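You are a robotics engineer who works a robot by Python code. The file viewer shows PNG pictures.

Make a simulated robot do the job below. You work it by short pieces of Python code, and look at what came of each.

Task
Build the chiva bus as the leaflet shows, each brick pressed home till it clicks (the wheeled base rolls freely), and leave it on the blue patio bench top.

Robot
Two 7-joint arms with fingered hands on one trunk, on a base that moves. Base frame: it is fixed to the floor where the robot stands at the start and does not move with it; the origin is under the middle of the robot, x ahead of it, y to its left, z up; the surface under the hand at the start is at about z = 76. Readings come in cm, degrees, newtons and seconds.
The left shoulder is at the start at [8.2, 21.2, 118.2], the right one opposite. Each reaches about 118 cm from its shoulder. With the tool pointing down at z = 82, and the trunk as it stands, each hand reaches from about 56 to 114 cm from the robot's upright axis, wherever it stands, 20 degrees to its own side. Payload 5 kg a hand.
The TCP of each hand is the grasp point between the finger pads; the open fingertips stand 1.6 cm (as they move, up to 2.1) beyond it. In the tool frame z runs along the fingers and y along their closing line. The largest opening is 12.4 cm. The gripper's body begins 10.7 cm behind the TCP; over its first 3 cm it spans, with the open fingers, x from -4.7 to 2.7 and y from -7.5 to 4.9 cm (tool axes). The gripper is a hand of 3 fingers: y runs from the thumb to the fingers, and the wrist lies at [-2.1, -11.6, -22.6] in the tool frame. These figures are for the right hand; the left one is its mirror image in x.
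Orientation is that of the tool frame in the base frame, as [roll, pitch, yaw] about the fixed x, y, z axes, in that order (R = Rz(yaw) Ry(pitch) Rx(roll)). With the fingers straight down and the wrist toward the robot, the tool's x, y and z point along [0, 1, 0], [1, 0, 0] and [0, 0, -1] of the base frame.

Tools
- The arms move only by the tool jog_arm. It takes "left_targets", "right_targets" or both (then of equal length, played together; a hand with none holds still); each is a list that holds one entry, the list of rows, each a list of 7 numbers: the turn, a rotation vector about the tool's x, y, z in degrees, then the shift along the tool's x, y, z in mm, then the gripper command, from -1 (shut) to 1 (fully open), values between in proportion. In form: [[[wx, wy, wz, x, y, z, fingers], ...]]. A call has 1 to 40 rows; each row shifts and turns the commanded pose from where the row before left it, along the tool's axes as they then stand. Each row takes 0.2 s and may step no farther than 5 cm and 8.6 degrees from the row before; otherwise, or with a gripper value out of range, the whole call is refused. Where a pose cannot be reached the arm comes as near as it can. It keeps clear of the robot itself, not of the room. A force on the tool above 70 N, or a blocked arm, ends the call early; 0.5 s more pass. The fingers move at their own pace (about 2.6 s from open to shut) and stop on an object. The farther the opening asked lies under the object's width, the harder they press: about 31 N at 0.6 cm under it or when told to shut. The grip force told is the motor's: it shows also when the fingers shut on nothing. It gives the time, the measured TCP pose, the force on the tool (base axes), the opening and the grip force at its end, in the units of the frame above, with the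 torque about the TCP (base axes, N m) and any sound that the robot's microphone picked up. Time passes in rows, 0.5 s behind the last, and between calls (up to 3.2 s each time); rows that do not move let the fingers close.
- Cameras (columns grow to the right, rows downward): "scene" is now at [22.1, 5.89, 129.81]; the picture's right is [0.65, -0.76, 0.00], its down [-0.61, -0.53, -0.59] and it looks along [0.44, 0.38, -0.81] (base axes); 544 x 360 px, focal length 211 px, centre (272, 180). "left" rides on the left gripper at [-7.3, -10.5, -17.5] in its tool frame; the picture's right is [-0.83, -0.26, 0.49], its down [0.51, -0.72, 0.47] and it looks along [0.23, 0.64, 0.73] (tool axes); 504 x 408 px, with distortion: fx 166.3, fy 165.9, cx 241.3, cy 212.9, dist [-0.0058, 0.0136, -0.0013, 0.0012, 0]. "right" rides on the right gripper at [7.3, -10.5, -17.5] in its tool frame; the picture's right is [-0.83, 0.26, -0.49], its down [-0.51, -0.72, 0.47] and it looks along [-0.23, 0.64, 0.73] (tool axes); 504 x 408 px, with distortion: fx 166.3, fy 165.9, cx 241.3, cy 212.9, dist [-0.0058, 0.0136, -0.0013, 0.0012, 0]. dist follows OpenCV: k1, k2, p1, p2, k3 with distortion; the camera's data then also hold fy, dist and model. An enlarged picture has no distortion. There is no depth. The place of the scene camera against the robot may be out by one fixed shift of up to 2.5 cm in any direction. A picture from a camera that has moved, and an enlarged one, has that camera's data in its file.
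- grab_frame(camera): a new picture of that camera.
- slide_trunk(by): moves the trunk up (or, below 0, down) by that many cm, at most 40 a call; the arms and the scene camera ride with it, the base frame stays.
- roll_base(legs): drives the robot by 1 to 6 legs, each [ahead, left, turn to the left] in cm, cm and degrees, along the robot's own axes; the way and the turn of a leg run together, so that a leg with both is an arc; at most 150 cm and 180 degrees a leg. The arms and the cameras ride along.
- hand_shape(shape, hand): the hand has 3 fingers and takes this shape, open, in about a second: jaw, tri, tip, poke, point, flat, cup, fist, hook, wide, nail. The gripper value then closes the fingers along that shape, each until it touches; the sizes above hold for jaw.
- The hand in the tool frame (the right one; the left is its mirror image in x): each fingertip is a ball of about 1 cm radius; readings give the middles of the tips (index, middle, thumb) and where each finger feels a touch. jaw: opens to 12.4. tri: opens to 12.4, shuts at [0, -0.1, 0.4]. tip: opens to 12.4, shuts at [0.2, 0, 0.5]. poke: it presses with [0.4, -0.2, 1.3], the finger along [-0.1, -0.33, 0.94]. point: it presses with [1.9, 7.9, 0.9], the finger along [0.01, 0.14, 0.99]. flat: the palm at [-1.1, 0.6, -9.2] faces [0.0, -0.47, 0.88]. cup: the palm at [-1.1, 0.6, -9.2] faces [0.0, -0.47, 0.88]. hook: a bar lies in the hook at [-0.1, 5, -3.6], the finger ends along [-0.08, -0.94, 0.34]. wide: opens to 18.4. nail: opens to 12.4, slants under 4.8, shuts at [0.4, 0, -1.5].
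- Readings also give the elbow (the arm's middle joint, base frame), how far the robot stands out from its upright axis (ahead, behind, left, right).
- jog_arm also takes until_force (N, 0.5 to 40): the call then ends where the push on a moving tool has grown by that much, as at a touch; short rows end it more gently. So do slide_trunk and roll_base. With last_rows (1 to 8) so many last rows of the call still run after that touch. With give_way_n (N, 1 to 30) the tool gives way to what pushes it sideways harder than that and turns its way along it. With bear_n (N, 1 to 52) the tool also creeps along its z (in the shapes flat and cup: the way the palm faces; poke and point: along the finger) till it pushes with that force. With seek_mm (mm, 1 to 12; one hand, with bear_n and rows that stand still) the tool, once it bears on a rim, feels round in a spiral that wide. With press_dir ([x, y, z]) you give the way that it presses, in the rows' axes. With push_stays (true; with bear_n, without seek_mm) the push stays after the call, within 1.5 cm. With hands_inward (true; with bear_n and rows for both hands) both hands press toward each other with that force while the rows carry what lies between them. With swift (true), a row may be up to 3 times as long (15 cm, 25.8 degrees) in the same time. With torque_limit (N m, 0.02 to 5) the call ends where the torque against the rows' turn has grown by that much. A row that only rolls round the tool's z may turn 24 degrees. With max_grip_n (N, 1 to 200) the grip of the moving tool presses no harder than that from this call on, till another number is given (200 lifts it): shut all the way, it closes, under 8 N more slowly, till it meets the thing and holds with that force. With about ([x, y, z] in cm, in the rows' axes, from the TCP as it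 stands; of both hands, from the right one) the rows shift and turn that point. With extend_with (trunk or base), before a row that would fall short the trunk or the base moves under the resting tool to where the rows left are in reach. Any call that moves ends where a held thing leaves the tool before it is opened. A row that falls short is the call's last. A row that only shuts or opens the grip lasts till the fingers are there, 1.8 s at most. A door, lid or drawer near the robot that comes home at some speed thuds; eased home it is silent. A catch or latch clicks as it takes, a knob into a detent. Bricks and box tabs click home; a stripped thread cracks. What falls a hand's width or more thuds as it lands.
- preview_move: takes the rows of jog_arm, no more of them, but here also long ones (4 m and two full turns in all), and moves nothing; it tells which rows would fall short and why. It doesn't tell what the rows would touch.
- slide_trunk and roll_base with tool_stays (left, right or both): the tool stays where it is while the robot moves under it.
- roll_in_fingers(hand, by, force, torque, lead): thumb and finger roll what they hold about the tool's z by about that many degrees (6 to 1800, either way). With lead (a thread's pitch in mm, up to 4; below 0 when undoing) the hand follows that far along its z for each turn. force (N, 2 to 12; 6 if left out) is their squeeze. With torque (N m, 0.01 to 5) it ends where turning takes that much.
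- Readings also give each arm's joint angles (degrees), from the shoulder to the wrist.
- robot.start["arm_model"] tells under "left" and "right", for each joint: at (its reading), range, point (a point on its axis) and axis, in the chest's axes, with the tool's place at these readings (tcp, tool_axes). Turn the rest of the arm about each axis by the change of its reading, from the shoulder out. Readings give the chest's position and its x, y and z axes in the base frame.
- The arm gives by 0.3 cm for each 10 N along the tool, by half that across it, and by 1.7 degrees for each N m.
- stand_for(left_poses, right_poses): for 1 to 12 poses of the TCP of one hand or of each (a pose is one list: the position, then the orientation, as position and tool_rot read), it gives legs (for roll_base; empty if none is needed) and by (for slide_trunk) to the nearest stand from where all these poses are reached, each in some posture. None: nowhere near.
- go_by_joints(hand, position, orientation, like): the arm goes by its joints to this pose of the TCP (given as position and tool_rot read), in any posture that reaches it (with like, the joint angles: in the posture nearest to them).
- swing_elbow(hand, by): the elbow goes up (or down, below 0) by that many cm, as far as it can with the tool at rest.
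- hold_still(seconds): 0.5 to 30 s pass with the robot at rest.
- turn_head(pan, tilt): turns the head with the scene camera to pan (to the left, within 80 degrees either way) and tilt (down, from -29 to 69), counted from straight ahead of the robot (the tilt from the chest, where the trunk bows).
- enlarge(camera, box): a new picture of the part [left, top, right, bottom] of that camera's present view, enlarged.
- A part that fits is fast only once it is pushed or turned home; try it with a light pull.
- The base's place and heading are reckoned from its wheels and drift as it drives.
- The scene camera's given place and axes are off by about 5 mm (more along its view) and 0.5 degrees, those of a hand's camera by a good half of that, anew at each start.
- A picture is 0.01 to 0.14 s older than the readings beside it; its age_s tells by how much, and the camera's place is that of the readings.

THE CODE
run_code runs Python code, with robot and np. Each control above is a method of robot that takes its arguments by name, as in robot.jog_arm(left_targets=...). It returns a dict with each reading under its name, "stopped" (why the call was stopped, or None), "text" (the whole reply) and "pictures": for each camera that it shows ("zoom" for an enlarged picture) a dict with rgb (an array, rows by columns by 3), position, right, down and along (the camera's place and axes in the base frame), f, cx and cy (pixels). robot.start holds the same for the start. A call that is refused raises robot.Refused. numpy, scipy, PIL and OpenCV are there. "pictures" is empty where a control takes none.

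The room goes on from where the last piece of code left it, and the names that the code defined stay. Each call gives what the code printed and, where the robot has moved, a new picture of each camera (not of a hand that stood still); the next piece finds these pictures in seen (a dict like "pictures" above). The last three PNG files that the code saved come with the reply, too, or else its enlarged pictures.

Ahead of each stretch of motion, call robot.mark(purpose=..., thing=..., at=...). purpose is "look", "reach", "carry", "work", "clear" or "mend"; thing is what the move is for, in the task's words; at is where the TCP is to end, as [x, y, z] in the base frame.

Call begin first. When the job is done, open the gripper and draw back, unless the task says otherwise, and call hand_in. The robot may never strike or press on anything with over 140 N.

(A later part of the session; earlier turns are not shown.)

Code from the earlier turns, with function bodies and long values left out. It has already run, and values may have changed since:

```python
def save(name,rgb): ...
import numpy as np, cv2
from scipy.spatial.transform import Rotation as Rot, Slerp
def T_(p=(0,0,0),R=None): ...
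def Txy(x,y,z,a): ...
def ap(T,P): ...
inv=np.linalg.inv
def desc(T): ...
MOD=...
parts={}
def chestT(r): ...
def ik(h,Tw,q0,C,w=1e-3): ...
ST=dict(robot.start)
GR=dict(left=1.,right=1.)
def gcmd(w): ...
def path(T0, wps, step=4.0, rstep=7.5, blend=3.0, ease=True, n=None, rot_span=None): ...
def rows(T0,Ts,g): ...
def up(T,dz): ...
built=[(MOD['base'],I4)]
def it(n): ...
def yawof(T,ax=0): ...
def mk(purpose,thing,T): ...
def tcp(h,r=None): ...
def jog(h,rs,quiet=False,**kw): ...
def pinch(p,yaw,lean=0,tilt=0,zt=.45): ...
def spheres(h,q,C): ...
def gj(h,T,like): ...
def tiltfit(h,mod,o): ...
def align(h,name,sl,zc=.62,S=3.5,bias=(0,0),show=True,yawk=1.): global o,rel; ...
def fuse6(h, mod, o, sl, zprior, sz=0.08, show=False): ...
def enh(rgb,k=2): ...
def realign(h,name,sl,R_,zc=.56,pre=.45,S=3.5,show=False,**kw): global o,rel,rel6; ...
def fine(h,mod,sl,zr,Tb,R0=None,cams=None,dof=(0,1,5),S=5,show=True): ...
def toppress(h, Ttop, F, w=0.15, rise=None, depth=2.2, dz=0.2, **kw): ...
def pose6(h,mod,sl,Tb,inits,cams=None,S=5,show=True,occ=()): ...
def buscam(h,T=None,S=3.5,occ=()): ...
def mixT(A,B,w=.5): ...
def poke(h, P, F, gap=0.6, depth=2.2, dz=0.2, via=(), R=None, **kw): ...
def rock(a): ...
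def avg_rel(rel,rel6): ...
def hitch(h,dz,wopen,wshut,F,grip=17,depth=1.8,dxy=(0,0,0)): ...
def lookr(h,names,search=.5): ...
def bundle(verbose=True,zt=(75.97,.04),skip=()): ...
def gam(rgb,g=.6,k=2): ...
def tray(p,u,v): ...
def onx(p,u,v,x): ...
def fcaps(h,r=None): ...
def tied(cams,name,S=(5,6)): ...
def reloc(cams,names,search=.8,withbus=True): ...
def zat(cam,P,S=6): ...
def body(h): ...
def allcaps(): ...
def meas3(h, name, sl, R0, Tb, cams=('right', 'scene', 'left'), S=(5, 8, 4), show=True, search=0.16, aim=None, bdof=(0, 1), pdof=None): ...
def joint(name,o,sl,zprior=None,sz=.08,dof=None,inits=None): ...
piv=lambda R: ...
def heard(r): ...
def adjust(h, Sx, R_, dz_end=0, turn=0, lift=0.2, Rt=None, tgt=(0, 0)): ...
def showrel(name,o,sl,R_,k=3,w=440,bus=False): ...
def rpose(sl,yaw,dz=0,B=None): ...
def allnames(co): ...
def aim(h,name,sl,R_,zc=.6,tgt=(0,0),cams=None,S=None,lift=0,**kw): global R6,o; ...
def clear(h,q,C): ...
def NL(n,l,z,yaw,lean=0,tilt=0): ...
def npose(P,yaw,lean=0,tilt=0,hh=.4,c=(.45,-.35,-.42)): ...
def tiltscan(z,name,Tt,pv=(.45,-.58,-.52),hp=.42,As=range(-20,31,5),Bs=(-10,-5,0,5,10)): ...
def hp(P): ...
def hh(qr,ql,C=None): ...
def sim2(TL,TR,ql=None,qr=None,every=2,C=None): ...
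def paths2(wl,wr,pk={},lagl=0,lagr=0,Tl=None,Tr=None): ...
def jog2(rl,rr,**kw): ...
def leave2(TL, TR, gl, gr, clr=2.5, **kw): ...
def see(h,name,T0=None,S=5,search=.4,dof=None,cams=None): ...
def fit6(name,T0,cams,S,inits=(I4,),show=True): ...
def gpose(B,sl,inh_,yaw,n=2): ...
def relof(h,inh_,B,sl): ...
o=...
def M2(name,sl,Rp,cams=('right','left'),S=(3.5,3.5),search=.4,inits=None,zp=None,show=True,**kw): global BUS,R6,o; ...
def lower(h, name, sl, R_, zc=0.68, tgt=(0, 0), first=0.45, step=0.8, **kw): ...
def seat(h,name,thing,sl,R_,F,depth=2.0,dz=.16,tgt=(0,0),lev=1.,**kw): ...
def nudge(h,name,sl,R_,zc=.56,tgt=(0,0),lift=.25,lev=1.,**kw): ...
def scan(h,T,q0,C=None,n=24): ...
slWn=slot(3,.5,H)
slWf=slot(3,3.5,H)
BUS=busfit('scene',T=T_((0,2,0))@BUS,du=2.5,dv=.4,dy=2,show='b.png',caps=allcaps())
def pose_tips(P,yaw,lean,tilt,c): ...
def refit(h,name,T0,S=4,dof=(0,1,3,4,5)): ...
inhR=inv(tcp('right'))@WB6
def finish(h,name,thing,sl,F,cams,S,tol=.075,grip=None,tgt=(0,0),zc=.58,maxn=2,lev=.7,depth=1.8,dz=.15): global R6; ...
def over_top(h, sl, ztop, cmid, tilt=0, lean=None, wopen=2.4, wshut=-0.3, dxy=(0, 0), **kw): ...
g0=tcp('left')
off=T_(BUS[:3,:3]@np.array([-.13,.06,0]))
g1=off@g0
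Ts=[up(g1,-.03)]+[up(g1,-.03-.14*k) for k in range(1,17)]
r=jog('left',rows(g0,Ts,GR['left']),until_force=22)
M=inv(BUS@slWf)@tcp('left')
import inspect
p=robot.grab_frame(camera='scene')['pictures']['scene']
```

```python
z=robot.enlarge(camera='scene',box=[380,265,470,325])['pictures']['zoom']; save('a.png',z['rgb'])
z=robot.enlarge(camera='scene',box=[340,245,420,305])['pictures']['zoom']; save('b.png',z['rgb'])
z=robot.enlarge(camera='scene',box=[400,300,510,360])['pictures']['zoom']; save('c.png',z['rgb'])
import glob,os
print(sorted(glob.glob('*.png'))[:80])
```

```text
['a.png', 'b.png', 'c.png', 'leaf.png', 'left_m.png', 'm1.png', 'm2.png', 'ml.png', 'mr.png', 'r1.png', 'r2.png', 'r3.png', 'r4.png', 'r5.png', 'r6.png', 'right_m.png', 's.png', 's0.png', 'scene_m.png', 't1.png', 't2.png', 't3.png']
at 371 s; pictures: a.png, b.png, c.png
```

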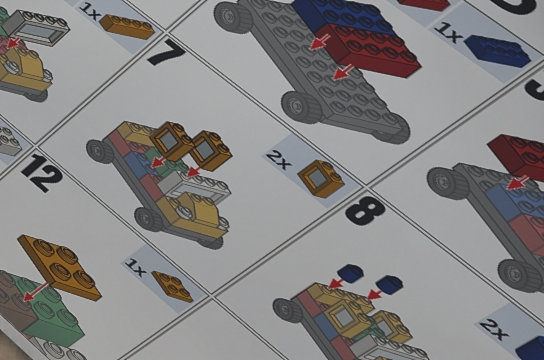

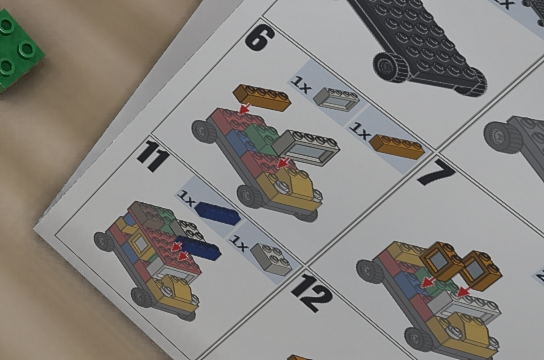

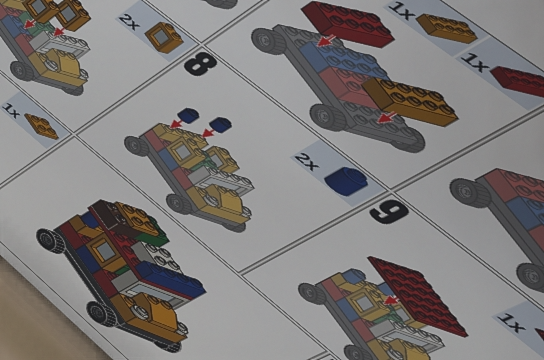

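```python
built.append((MOD['win'],slWf))
print(len(built), MOD[parts['rbA'][0]].keys(), MOD[parts['rbA'][0]]['h'])
Tr=see('scene','rbA',cams=['scene','left'])
GN=gpose(BUS,slWn,inhR,yawof(BUS)+90); print('GN',desc(GN)); print('inhR',desc(inhR))
PA=parts['rbA'][1][:3,3]
GA=pinch(PA+[0,0,1.5],-40,0,0); print(desc(GA))
gl=tcp('left')
TL,TR=paths2([up(gl,3.5),up(GA,9),up(GA,3.2)],[NL(64,42,98,45,13,-3),up(GN,7),up(GN,3)],lagr=0)
print(len(TL)); sim2(TL,TR)
```

```text
12 dict_keys(['nx', 'ny', 'h', 'kind', 'r']) 1.92
scene rbA p=[53.221 74.939 75.971] rpy=[0.00 0.00 -49.49] 0.46 d [0.15 0.06] | free z: 1.03
left rbA hidden
GN p=[39.688 68.369 84.887] rpy=[176.07 -13.60 83.53]
inhR p=[-0.477 -0.429 3.766] rpy=[-174.74 -13.15 -6.20]
p=[53.071 74.880 77.921] rpy=[180.00 0.00 50.00]
16
0 [45. 69. 87.] [ 54.  46. 111.] e 0.0 0.0 [(19.8, 'bench/hand'), (11.0, 'leaflet/el'), (23.8, 'hand/cam')]
2 [45. 69. 89.] [ 51.  51. 106.] e 0.0 0.0 [(21.7, 'bench/hand'), (10.0, 'leaflet/el'), (17.5, 'hand/hand')]
4 [47. 71. 89.] [ 48.  57. 102.] e 0.0 0.0 [(21.3, 'bench/hand'), (9.9, 'leaflet/el'), (10.8, 'hand/hand')]
6 [49. 72. 88.] [45. 61. 99.] e 0.0 0.0 [(20.7, 'bench/hand'), (9.6, 'bench/el'), (6.5, 'hand/hand')]
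8 [50. 73. 88.] [43. 64. 96.] e 0.0 0.0 [(20.2, 'bench/hand'), (7.9, 'bench/el'), (5.5, 'hand/hand')]
10 [52. 74. 87.] [42. 66. 94.] e 0.0 0.0 [(19.3, 'bench/hand'), (7.3, 'bench/el'), (7.0, 'hand/hand')]
12 [53. 75. 85.] [40. 68. 93.] e 0.0 0.0 [(17.4, 'bench/hand'), (10.1, 'bench/el'), (3.2, 'cam/fa')]
14 [53. 75. 82.] [40. 68. 89.] e 0.0 0.0 [(14.2, 'bench/hand'), (12.7, 'bench/el'), (0.5, 'cam/fa')]
15 [53. 75. 81.] [40. 68. 88.] e 0.0 0.0 [(13.5, 'bench/hand'), (12.9, 'bench/el'), (0.3, 'cam/fa')]
worst [(13.5, 'bench/hand'), (7.3, 'bench/el'), (0.3, 'cam/fa')] [ 29.  49. -26.  99.  75. -63. -44.] [  23.  -13.  -62.  104.  -40. -103.   81.]
at 371 s; pictures: scene_m.png
```

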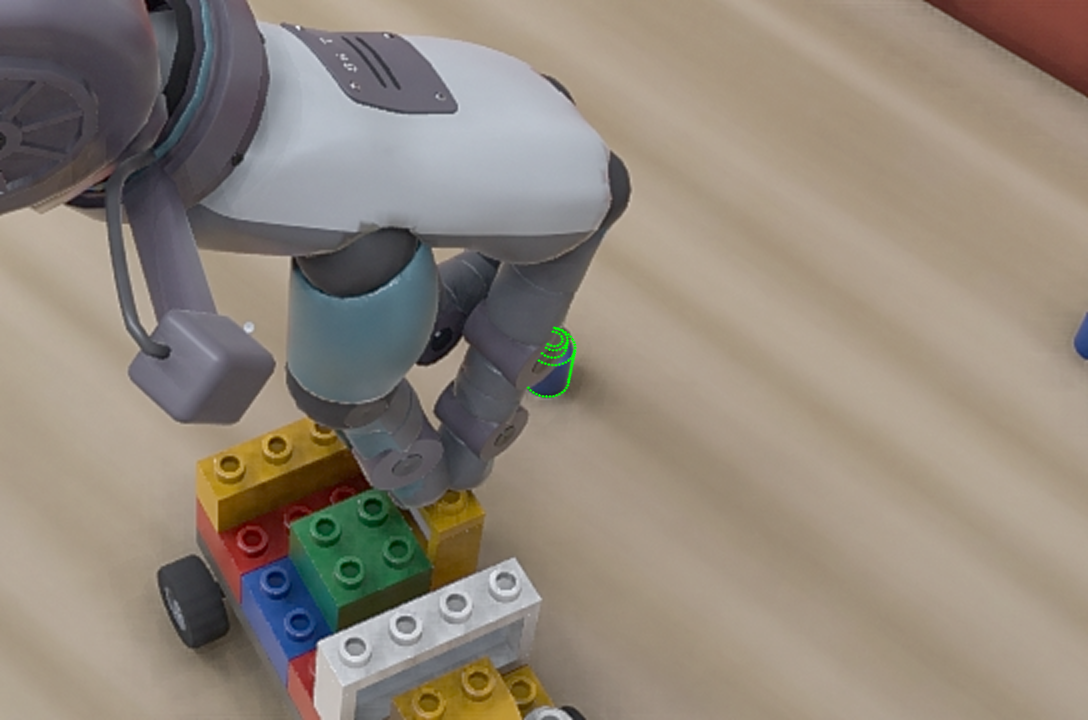

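```python
C=chestT(ST)
ql0=np.array(ST['left_joint angles']); qr0=np.array([23,-13,-62,104,-40,-103,81.])
qrN,e,_=ik('right',up(GN,.3),qr0,C); print(np.round(qrN),e)
for yaw in(-25,-35,-45):
  for lean in(-10,-20,-28):
    GA=pinch(PA+[0,0,1.5],yaw,lean,0); q,e,_=ik('left',GA,np.array([29,49,-26,99,75,-63,-44.]),C); q2,e2,_=ik('left',up(GA,5),q,C)
    print(yaw,lean,np.round(q),round(e,2),clear('left',q,C),hh(qrN,q),hh(qrN,q2))
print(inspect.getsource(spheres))
```

```text
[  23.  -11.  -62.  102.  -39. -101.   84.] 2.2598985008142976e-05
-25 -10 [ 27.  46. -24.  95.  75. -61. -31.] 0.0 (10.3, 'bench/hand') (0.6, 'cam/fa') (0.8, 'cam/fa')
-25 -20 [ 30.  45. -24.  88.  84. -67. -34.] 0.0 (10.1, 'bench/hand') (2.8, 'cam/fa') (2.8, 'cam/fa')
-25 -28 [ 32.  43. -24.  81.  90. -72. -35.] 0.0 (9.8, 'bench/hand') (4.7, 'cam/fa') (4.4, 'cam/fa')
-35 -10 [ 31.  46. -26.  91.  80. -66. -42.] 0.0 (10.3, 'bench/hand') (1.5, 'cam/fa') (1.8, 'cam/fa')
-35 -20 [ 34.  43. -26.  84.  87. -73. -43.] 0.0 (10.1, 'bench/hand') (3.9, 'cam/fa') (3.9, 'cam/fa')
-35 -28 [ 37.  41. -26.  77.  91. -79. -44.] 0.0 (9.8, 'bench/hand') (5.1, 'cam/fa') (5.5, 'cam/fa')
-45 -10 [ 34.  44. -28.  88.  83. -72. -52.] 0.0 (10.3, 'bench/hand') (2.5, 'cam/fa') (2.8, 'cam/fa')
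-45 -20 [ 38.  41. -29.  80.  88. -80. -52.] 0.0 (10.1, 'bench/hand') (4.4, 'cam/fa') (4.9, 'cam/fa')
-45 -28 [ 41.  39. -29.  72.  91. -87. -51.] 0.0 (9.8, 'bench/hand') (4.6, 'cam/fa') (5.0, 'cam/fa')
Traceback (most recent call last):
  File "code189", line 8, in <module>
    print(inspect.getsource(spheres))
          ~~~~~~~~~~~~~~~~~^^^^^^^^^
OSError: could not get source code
at 371 s; pictures: none, as the robot has not moved
```

```python
GA=pinch(PA+[0.1,0.05,1.5],-42,-20,0)
gl=tcp('left')
TL,TR=paths2([up(gl,3.5),up(GA,8),up(GA,3.2)],[NL(64,42,98,45,13,-3),up(GN,7),up(GN,3.0)],lagr=1)
sim2(TL,TR,every=4)
gL=np.array([GR['left'] if T[2,3]<gl[2,3]+1.5 and i<3 else gcmd(3.2) for i,T in enumerate(TL)])
mk('carry','second window',up(GN,3))
r=jog2(rows(gl,TL,gL),rows(tcp('right'),TR,GR['right']))
print(desc(relof('right',inhR,BUS,slWn)))
```

```text
0 [45. 69. 87.] [ 55.  44. 112.] e 0.0 0.0 [(19.7, 'bench/hand'), (11.3, 'leaflet/el'), (25.4, 'hand/cam')]
4 [47. 70. 89.] [ 49.  54. 104.] e 0.0 0.0 [(21.2, 'bench/hand'), (9.9, 'leaflet/el'), (15.1, 'hand/hand')]
8 [50. 73. 87.] [44. 63. 97.] e 0.0 0.0 [(19.8, 'bench/hand'), (8.6, 'bench/el'), (8.3, 'hand/hand')]
12 [53. 75. 86.] [41. 67. 94.] e 0.0 0.0 [(17.8, 'bench/hand'), (8.1, 'bench/el'), (9.3, 'cam/fa')]
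16 [53. 75. 81.] [40. 68. 88.] e 0.0 0.0 [(13.3, 'bench/hand'), (12.9, 'bench/el'), (5.0, 'cam/fa')]
worst [(13.3, 'bench/hand'), (7.3, 'bench/el'), (5.0, 'cam/fa')] [ 37.  43. -26.  84.  87. -81. -46.] [  23.  -13.  -62.  104.  -40. -103.   81.]
t=375.1 stopped=None
 left p=[53.19, 74.95, 80.81] rot=[-179.7, 20.3, 47.9] F=[0.2, -0.1, -1.1] M=[0.0, 0.01, 0.02] w=3.13 gf=0.1 tips=[[-0.22, 2.63, 0.51], [1.23, -0.34, -5.71], [0.04, -2.66, 0.42]] q=[37.7, 43.7, -27.9, 83.8, 88.6, -79.5, -46.3] elbow=[7.96, 81.55, 103.97]
 right p=[39.77, 68.37, 87.73] rot=[175.8, -13.8, 83.4] F=[-0.6, 0.3, 0.0] M=[-0.02, -0.01, 0.01] w=1.26 gf=9.8 tips=[[0.31, 1.37, 0.49], [-1.29, -0.28, -7.14], [0.05, -1.72, 0.35]] q=[42.0, -5.2, -76.5, 103.6, -18.1, -113.4, 101.6] elbow=[38.13, 22.53, 94.15]
  # right_touch: [[0.2, 0.78, 0.43], -, [0.19, -0.89, 0.36]]
  # left joints allow a turn about the tool's z of: [70.0, -60.0]
  # right joints allow a turn about the tool's z of: [30.0, -140.0]
p=[0.050 0.126 3.001] rpy=[0.33 0.14 -0.03]
at 375 s; pictures: scene, right, left
```

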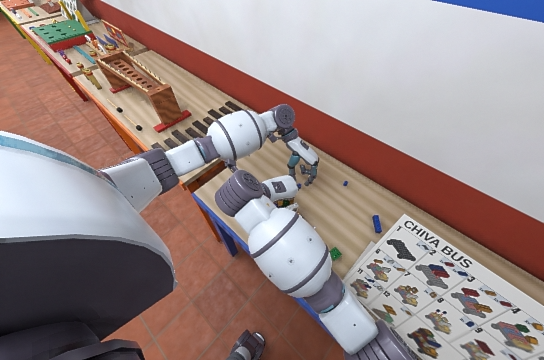

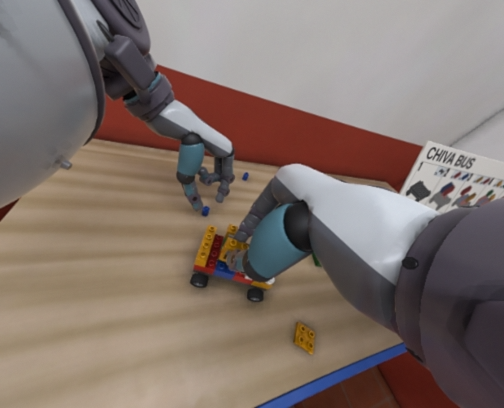

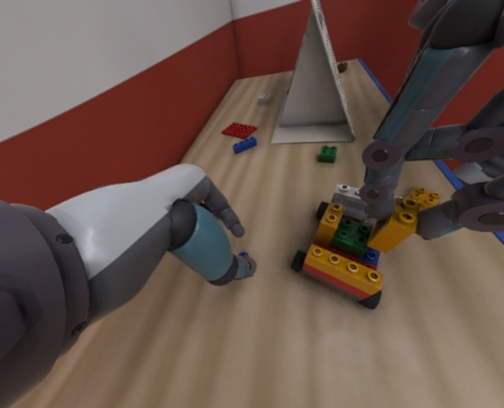

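```python
BUS=buscam('left'); 
R6=M2('winB',slWn,relof('right',inhR,BUS,slWn),cams=('left','right'),S=(3.5,3.5))
print(desc(BUS))
```

```text
bus left p=[41.992 67.171 79.174] rpy=[0.00 0.00 -91.33] 0.53
left rel [-0.19  0.33  3.  ] yaw -2.4 sc 0.58 0.58 bus d [0. 0.] dxy/dz [-0.82  0.29]
right rel [-0.09  0.15  3.  ] yaw -3.6 sc 0.59 0.6 bus d [-0.15 -0.12] dxy/dz [-0.17 -0.54]
  joint p=[-0.123 0.349 2.855] rpy=[1.77 0.99 -2.68] 0.678
p=[41.993 67.171 79.174] rpy=[0.00 0.00 -91.33]
at 375 s; pictures: left_m.png, right_m.png
```

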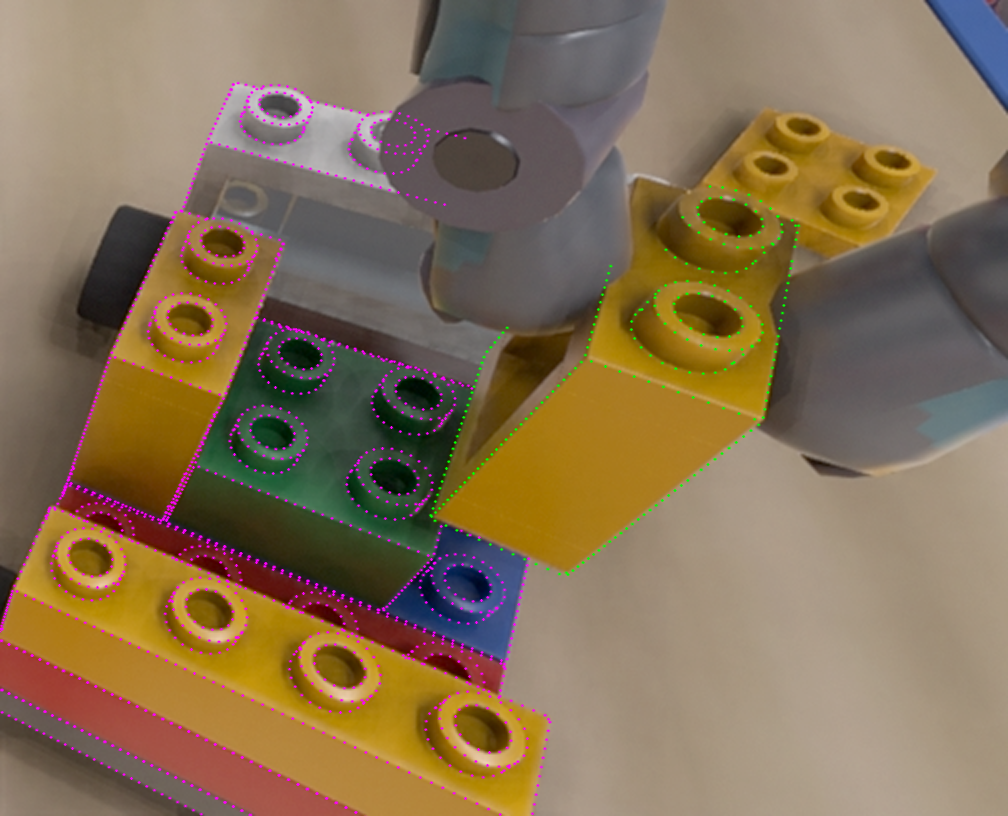

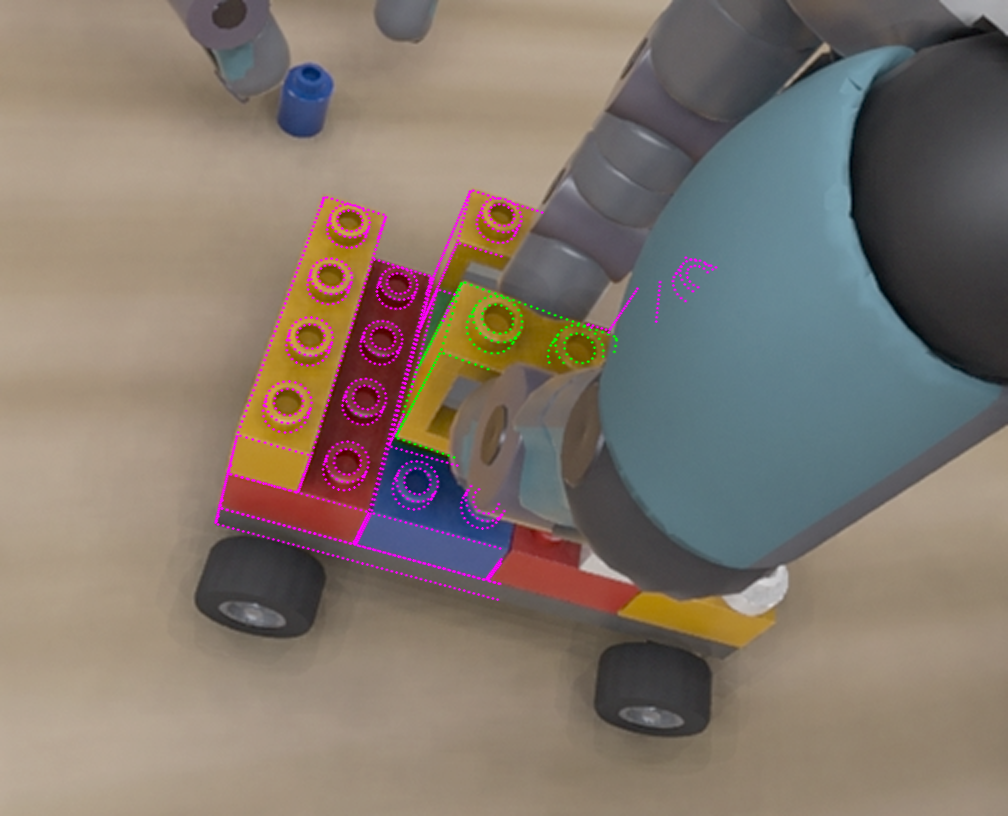

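```python
def lower2(h,sl,R_,pts,lev=.6,step=.7,**kw):
    Sx=o[0][1]@sl; g0=tcp(h); Tn=Sx@R_
    e=Rot.from_matrix(R_[:3,:3]).as_euler('xyz',degrees=True); Rt=Rot.from_euler('xyz',[e[0]*(1-lev),e[1]*(1-lev),0],degrees=True).as_matrix()
    W=[Sx@T_(p,Rt)@inv(Tn)@g0 for p in pts]
    Ts=path(g0,W,step=step,rstep=3,blend=.25); rs=rows(g0,Ts,GR[h])
    pv=robot.preview_move(**{h+'_targets':[rs]}); print(pv['text'][:300])
    return rs,g0,Sx
rs,g0,Sx=lower2('right',slWn,R6,[(0,-.3,2.5),(0,-.25,1.4),(0,-.1,.72)])
print(len(rs))
rbs=see('right','rbA',cams=['right'],S=6)
```

```text
every row is in reach
right fingertips at the last pose, as now bent (base frame): [[40.9, 68.6, 85.3], [38.6, 65.5, 92.2], [37.8, 68.6, 85.3]]
6
right rbA p=[53.058 75.091 75.971] rpy=[0.00 0.00 -49.49] 0.69 d [-0.01  0.21] | free z: -0.22
at 375 s; pictures: scene, right_m.png
```

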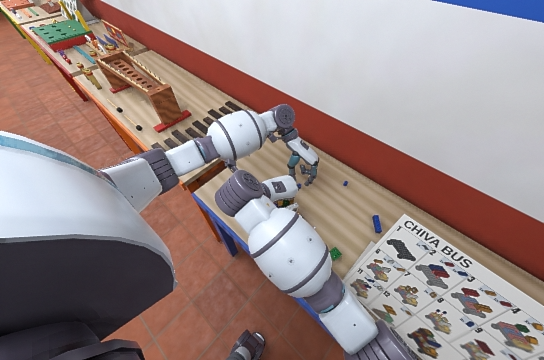

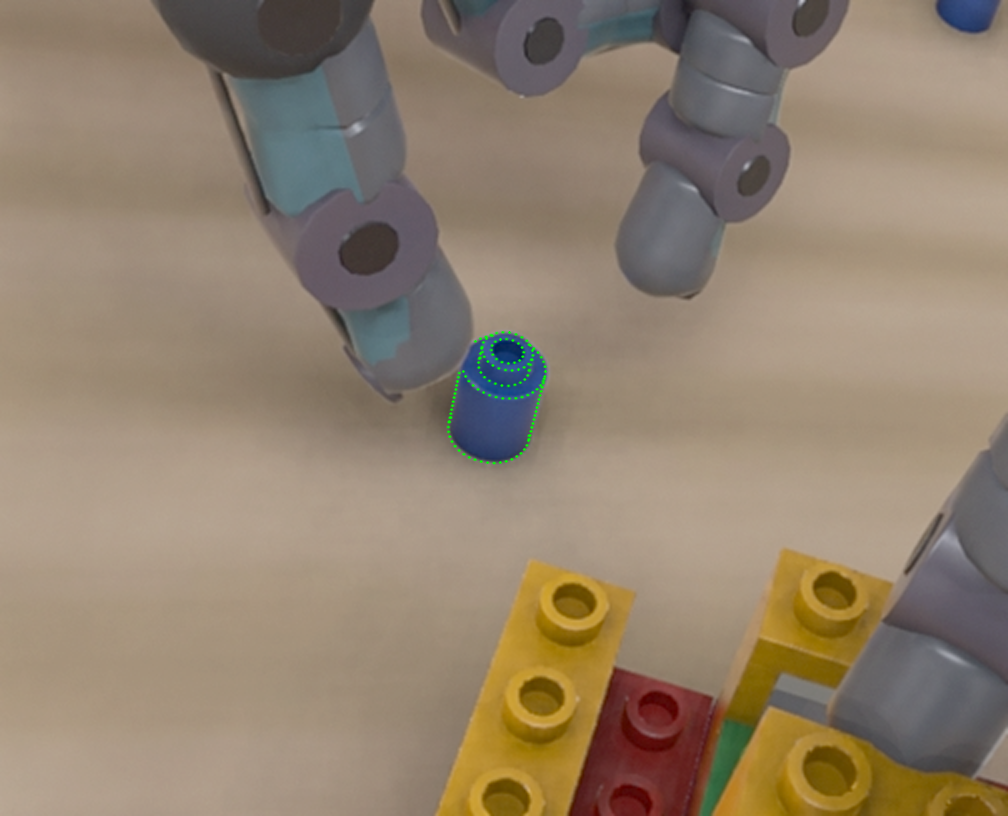

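```python
mk('carry','second window',GN)
r=jog('right',rs,until_force=4)
Rp=inv(Sx)@tcp('right')@inv(g0)@Sx@R6; print(desc(Rp))
R6=M2('winB',slWn,Rp,cams=('left','right'),S=(4,4),search=.24)
```

```text
t=376.8 stopped=None
 right p=[39.49, 68.29, 85.58] rot=[177.2, -13.4, 85.6] F=[0.7, -0.9, -0.2] M=[0.01, 0.01, -0.03] w=1.25 gf=10.0 tips=[[0.31, 1.37, 0.49], [-1.29, -0.28, -7.14], [0.01, -1.7, 0.26]] q=[49.3, -2.5, -83.3, 103.0, -6.7, -112.1, 110.1] elbow=[43.4, 22.37, 96.87]
  # right_touch: [[0.18, 0.7, 0.44], -, [0.08, -0.95, 0.43]]
  # right joints allow a turn about the tool's z of: [30.0, -200.0]
p=[0.102 0.007 0.677] rpy=[0.36 0.47 -0.22]
left rel [ 0.17 -0.1   0.68] yaw -0.1 sc 0.76 0.56 bus d [ 0.02 -0.01] dxy/dz [-0.73  0.28]
right rel [0.06 0.   0.68] yaw -0.3 sc 0.65 0.64 bus d [-0.14 -0.18] dxy/dz [-0.15 -0.52]
  joint p=[0.050 -0.026 0.804] rpy=[0.79 0.49 0.08] 0.703
at 377 s; pictures: scene, right, left_m.png, right_m.png
```

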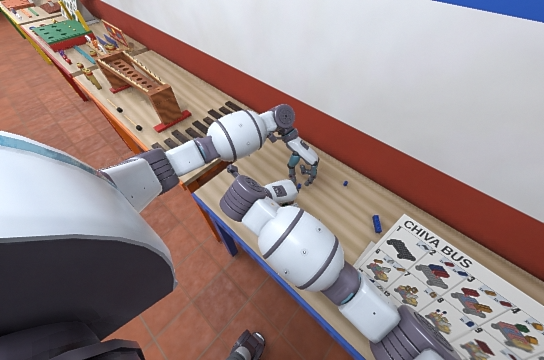

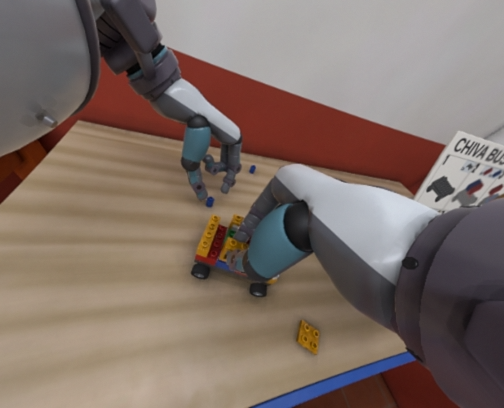

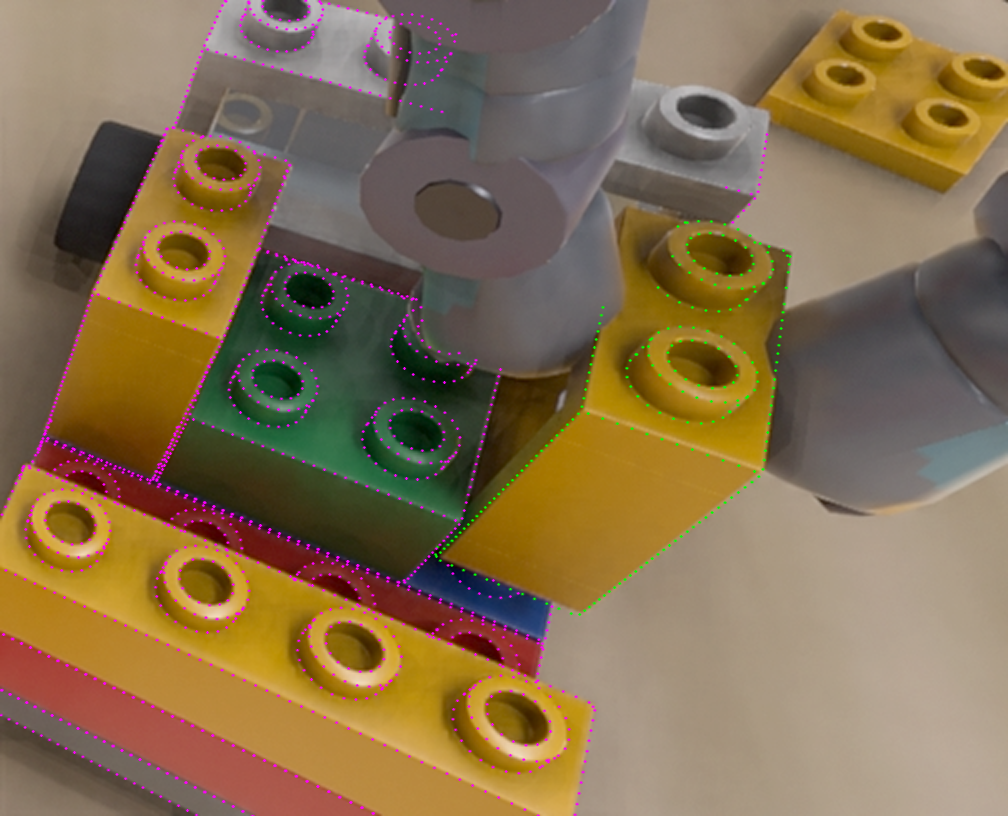

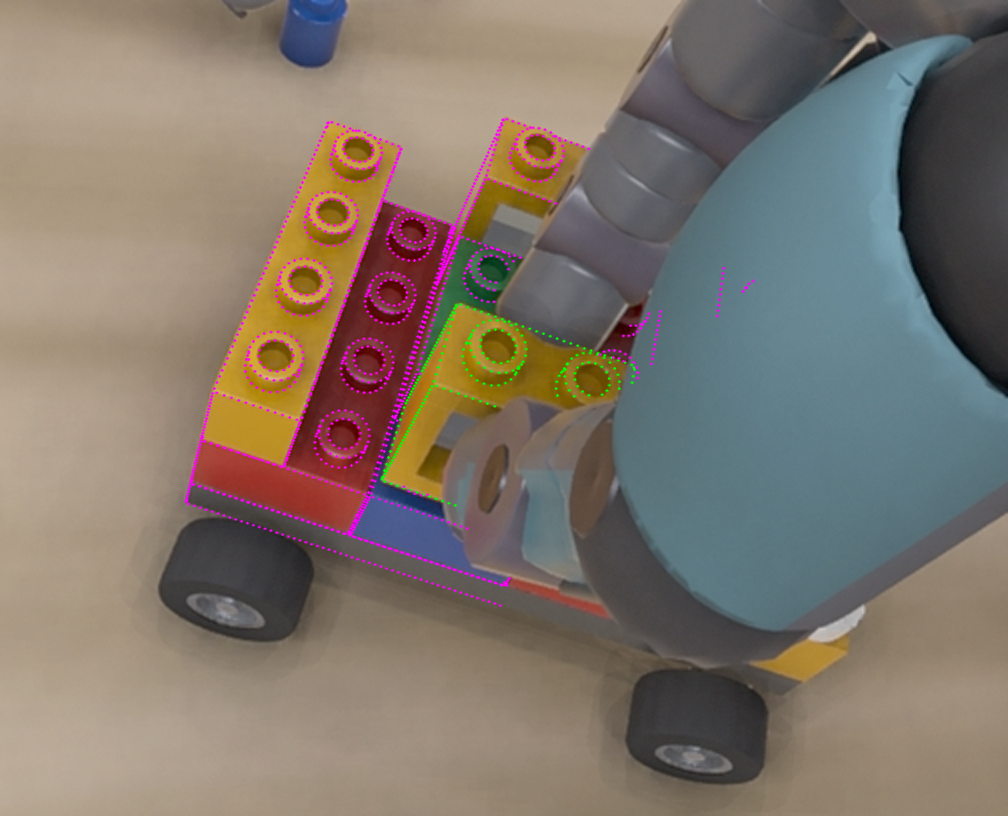

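```python
Sx=o[0][1]@slWn; g0=tcp('right')
g1=T_(Sx[:3,:3]@np.array([-.05,.01,-.15]))@g0
Ts=[g1]+[up(g1,-.1*k) for k in range(1,6)]
mk('work','second window',Ts[-1])
r=jog('right',rows(g0,Ts,GR['right']),until_force=3); print(heard(r))
Rp=inv(Sx)@tcp('right')@inv(g0)@Sx@R6; print(desc(Rp))
R6=M2('winB',slWn,Rp,cams=('left','right'),S=(4,4),search=.16)
```

```text
t=378.5 stopped=stopped in row 6 (right hand): the force on the tool changed by as much as was asked; the commanded pose now lies on the row's line, as far along as the tool got
 right p=[39.49, 68.39, 85.18] rot=[177.3, -13.3, 85.7] F=[0.4, 0.9, 0.8] M=[0.03, 0.02, 0.01] w=1.26 gf=9.5 tips=[[0.25, 1.33, 0.53], [-1.29, -0.28, -7.14], [0.01, -1.7, 0.26]] q=[52.0, -2.3, -85.9, 102.6, -3.3, -112.0, 113.6] elbow=[44.72, 23.01, 97.85]
  # right_touch: [[0.22, 0.7, 0.35], -, [0.18, -0.85, 0.33]]
  # right joints allow a turn about the tool's z of: [30.0, -200.0]
  # stopped in row 6 (right hand): the force on the tool changed by as much as was asked; the commanded pose now lies on the row's line, as far along as the tool got
[]
p=[0.018 -0.201 0.329] rpy=[0.73 0.52 0.03]
left rel [ 0.02 -0.17  0.33] yaw 0.6 sc 0.73 0.57 bus d [-0.01 -0.05] dxy/dz [-0.71  0.27]
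right rel [-0.03 -0.13  0.33] yaw 1.1 sc 0.65 0.64 bus d [-0.26 -0.24] dxy/dz [-0.15 -0.52]
  joint p=[0.017 -0.144 0.385] rpy=[0.86 -0.17 0.82] 0.689
at 379 s; pictures: scene, right, left_m.png, right_m.png
```

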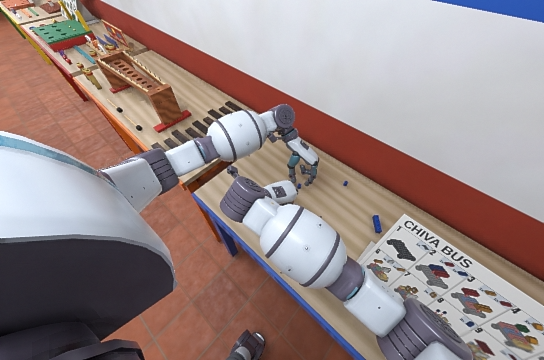

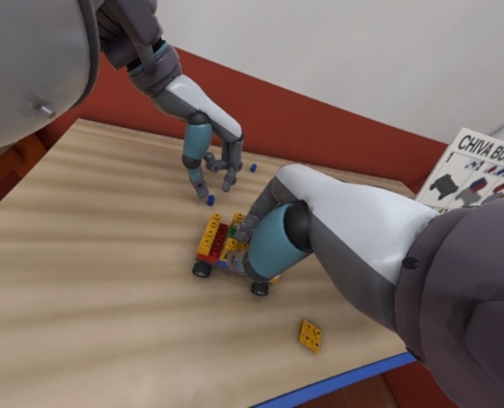

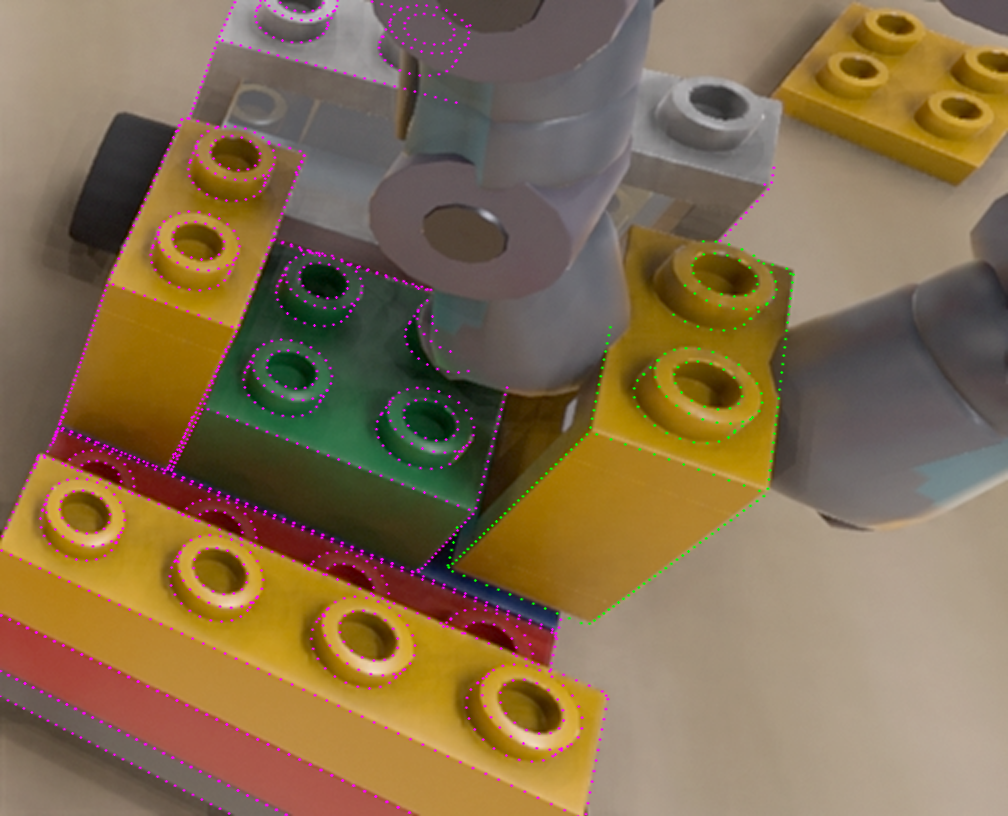

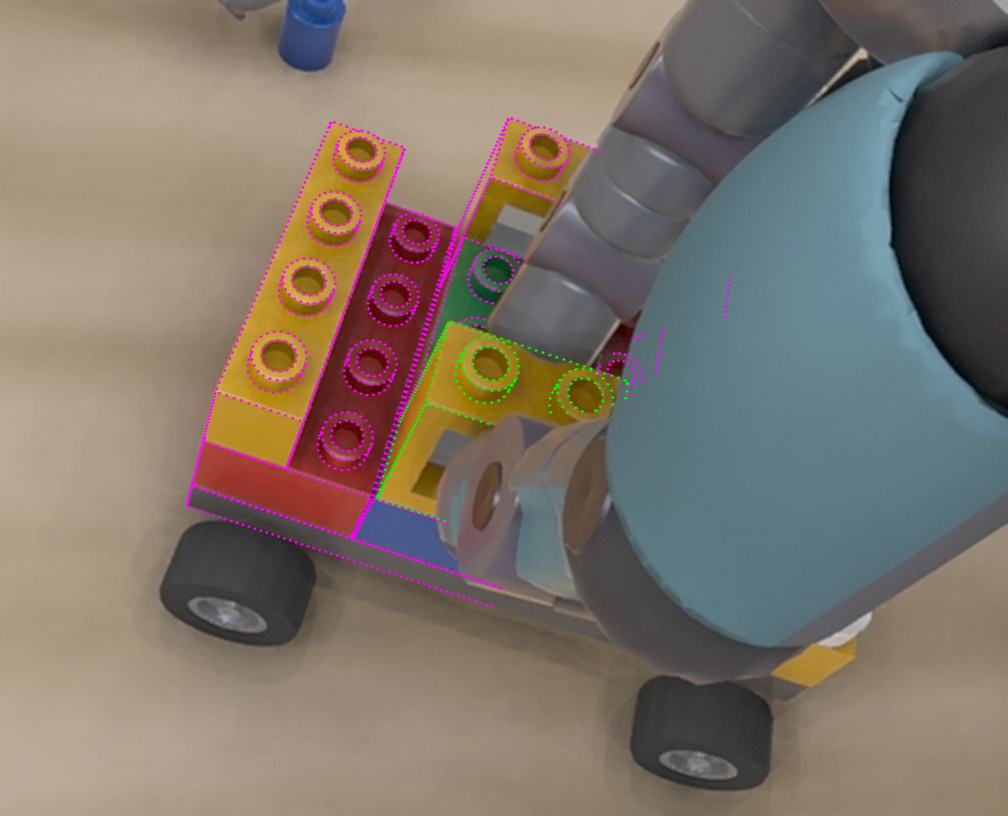

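```python
Sx=o[0][1]@slWn; g0=tcp('right')
g1=T_(Sx[:3,:3]@np.array([-.01,.07,.06]))@g0; g2=T_(Sx[:3,:3]@np.array([-.015,.14,.03]))@g0
r=jog('right',rows(g0,[g1,g2],GR['right']))
Rp=inv(Sx)@tcp('right')@inv(g0)@Sx@R6; print(desc(Rp))
R6=M2('winB',slWn,Rp,cams=('left','right'),S=(4,4),search=.16,show=False); showrel('winB',o,slWn,R6,bus=True)
```

```text
t=379.0 stopped=None
 right p=[39.71, 68.54, 85.15] rot=[177.3, -13.2, 85.7] F=[-0.4, -0.2, 0.0] M=[-0.01, 0.02, 0.02] w=1.26 gf=9.8 tips=[[0.25, 1.33, 0.53], [-1.29, -0.28, -7.14], [0.01, -1.7, 0.26]] q=[52.1, -2.3, -85.9, 102.5, -3.3, -111.9, 113.5] elbow=[45.46, 22.67, 98.38]
  # right_touch: [[0.2, 0.7, 0.33], -, [0.16, -0.9, 0.38]]
  # right joints allow a turn about the tool's z of: [30.0, -200.0]
p=[-0.084 0.003 0.340] rpy=[0.80 -0.15 0.97]
left rel [ 0.04 -0.04  0.34] yaw 1.1 sc 0.76 0.57 bus d [0.01 0.03] dxy/dz [-0.71  0.26]
right rel [-0.02  0.    0.34] yaw 0.5 sc 0.66 0.63 bus d [-0.26 -0.12] dxy/dz [-0.15 -0.52]
  joint p=[-0.038 0.000 0.396] rpy=[1.07 0.14 1.15] 0.694
at 379 s; pictures: scene, a.png
```

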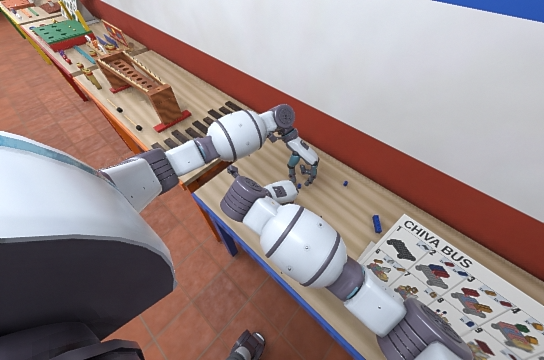

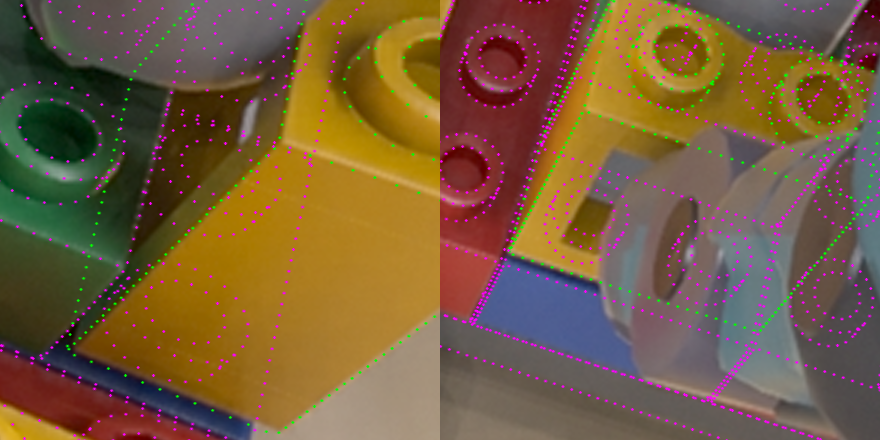

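```python
g0=tcp('right'); t=ST['right_touch']; mid=ap(g0,(np.array(t[0])+np.array(t[2]))/2); print('mid',mid)
for T1,T2,z in o: print(z['cam'],ap(T2@slWn@R6,np.array([0,0,3.84])))
print('inh',ap(g0@inhR,np.array([0,0,3.84])))
print(ST['right_fingertips'])
```

```text
mid [39.48835338 68.50890394 84.88858885]
left [39.58398895 68.82390421 85.32969327]
right [39.31388038 68.68109067 85.32969327]
inh [39.41362033 68.683023   85.2449329 ]
[[0.25, 1.33, 0.53], [-1.29, -0.28, -7.14], [0.01, -1.7, 0.26]]
at 379 s; pictures: none, as the robot has not moved
```

```python
mk('work','second window',up(tcp('right'),1.5))
r=over_top('right',slWn,5.85,(.17,-.1,.4),lean=12,dxy=(-.15,-.05),max_grip_n=15)
R6=M2('winB',slWn,R6,cams=('left','right'),S=(4,4),search=.16)
g0=tcp('right'); ft=np.array(ST['right_fingertips']); 
for T1,T2,z in o: print(z['cam'],np.round([ap(inv(T2@slWn@R6)@g0,f) for f in (ft[0],ft[2])],2))
```

```text
t=382.9 stopped=None
 right p=[39.57, 68.61, 87.25] rot=[179.7, -11.7, 85.3] F=[0.3, 0.4, 0.3] M=[-0.04, 0.0, -0.01] w=0.0 gf=14.7 tips=[[0.33, 0.67, 0.41], [-1.25, -0.37, -6.03], [-0.08, -0.7, 0.33]] q=[56.4, -2.8, -86.3, 103.4, 4.3, -114.0, 115.7] elbow=[47.57, 24.53, 100.32]
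  # right joints allow a turn about the tool's z of: [0.0, -200.0]
left rel [-0.05  0.02  0.4 ] yaw -0.3 sc 0.64 0.59 bus d [-0.   -0.01] dxy/dz [-0.71  0.26]
right rel [-0.04 -0.03  0.4 ] yaw -0.7 sc 0.56 0.62 bus d [-0.17 -0.05] dxy/dz [-0.16 -0.44]
  joint p=[0.008 0.003 0.362] rpy=[1.04 -0.44 -0.32] 0.619
left [[-0.08  0.76  5.48]
 [ 0.26 -0.63  5.48]]
right [[-0.12  0.92  5.47]
 [ 0.22 -0.47  5.48]]
at 383 s; pictures: scene, right, left_m.png, right_m.png
```

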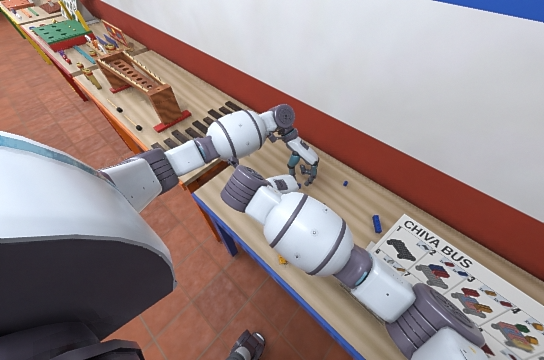

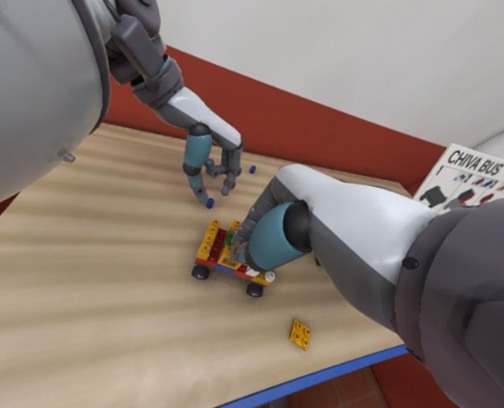

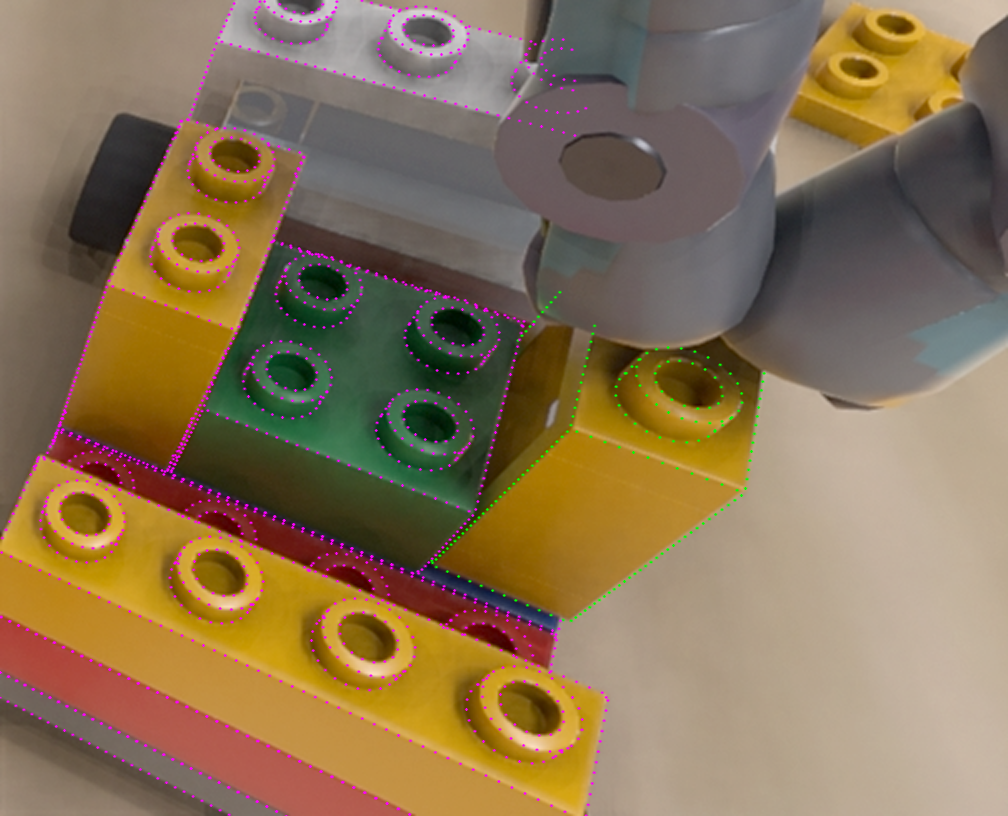

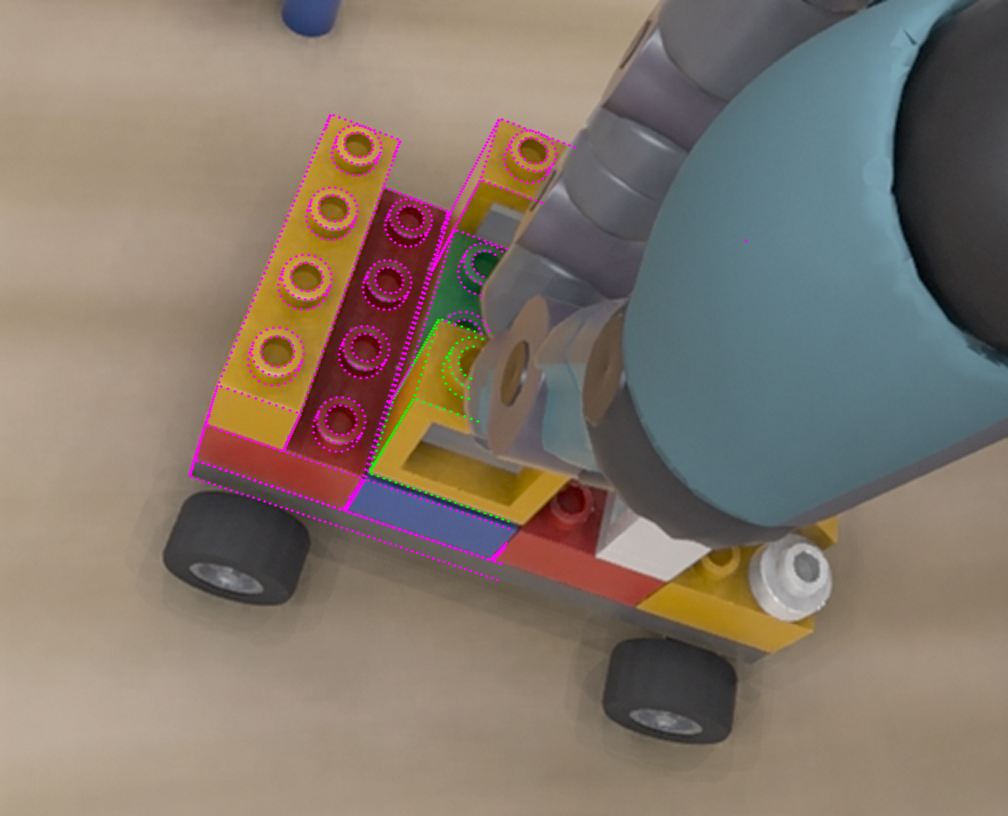

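```python
Sx=BUS@slWn; g0=tcp('right'); g1=T_(Sx[:3,:3]@np.array([-.03,-.12,-.1]))@g0
Ts=[g1]+[up(g1,-.14*k) for k in range(1,15)]
mk('work','second window',up(g1,-.8))
r=jog('right',rows(g0,Ts,GR['right']),until_force=22); print(heard(r))
R6=M2('winB',slWn,Txy(0,0,0.1,0),cams=('left','right'),S=(4,4),search=.16)
```

```text
t=386.7 stopped=stopped in row 15 (right hand): the force on the tool changed by as much as was asked; the commanded pose now lies on the row's line, as far along as the tool got
 right p=[39.46, 68.75, 86.35] rot=[179.7, -12.0, 85.3] F=[0.3, -0.3, 3.3] M=[0.01, -0.03, 0.03] w=0.0 gf=7.0 tips=[[0.4, 0.65, 0.49], [-1.29, -0.4, -6.28], [0.14, -0.58, 0.4]] q=[55.9, -2.7, -86.8, 102.6, 3.9, -112.8, 116.2] elbow=[47.3, 24.19, 100.36]
  # right_touch: [-, -, [-0.12, -0.03, 0.62]]
  # right joints allow a turn about the tool's z of: [0.0, -200.0]
  # heard: click
  # stopped in row 15 (right hand): the force on the tool changed by as much as was asked; the commanded pose now lies on the row's line, as far along as the tool got
['heard: click']
left rel [-0.09  0.02  0.1 ] yaw -0.1 sc 0.56 0.58 bus d [0.03 0.25] dxy/dz [-0.68  0.25]
right rel [-0.04 -0.04  0.1 ] yaw 0.5 sc 0.6 0.64 bus d [-0.06 -0.02] dxy/dz [-0.16 -0.45]
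  joint p=[0.020 0.038 0.034] rpy=[0.47 -0.88 0.85] 0.557
at 387 s; pictures: scene, right, left_m.png, right_m.png
```

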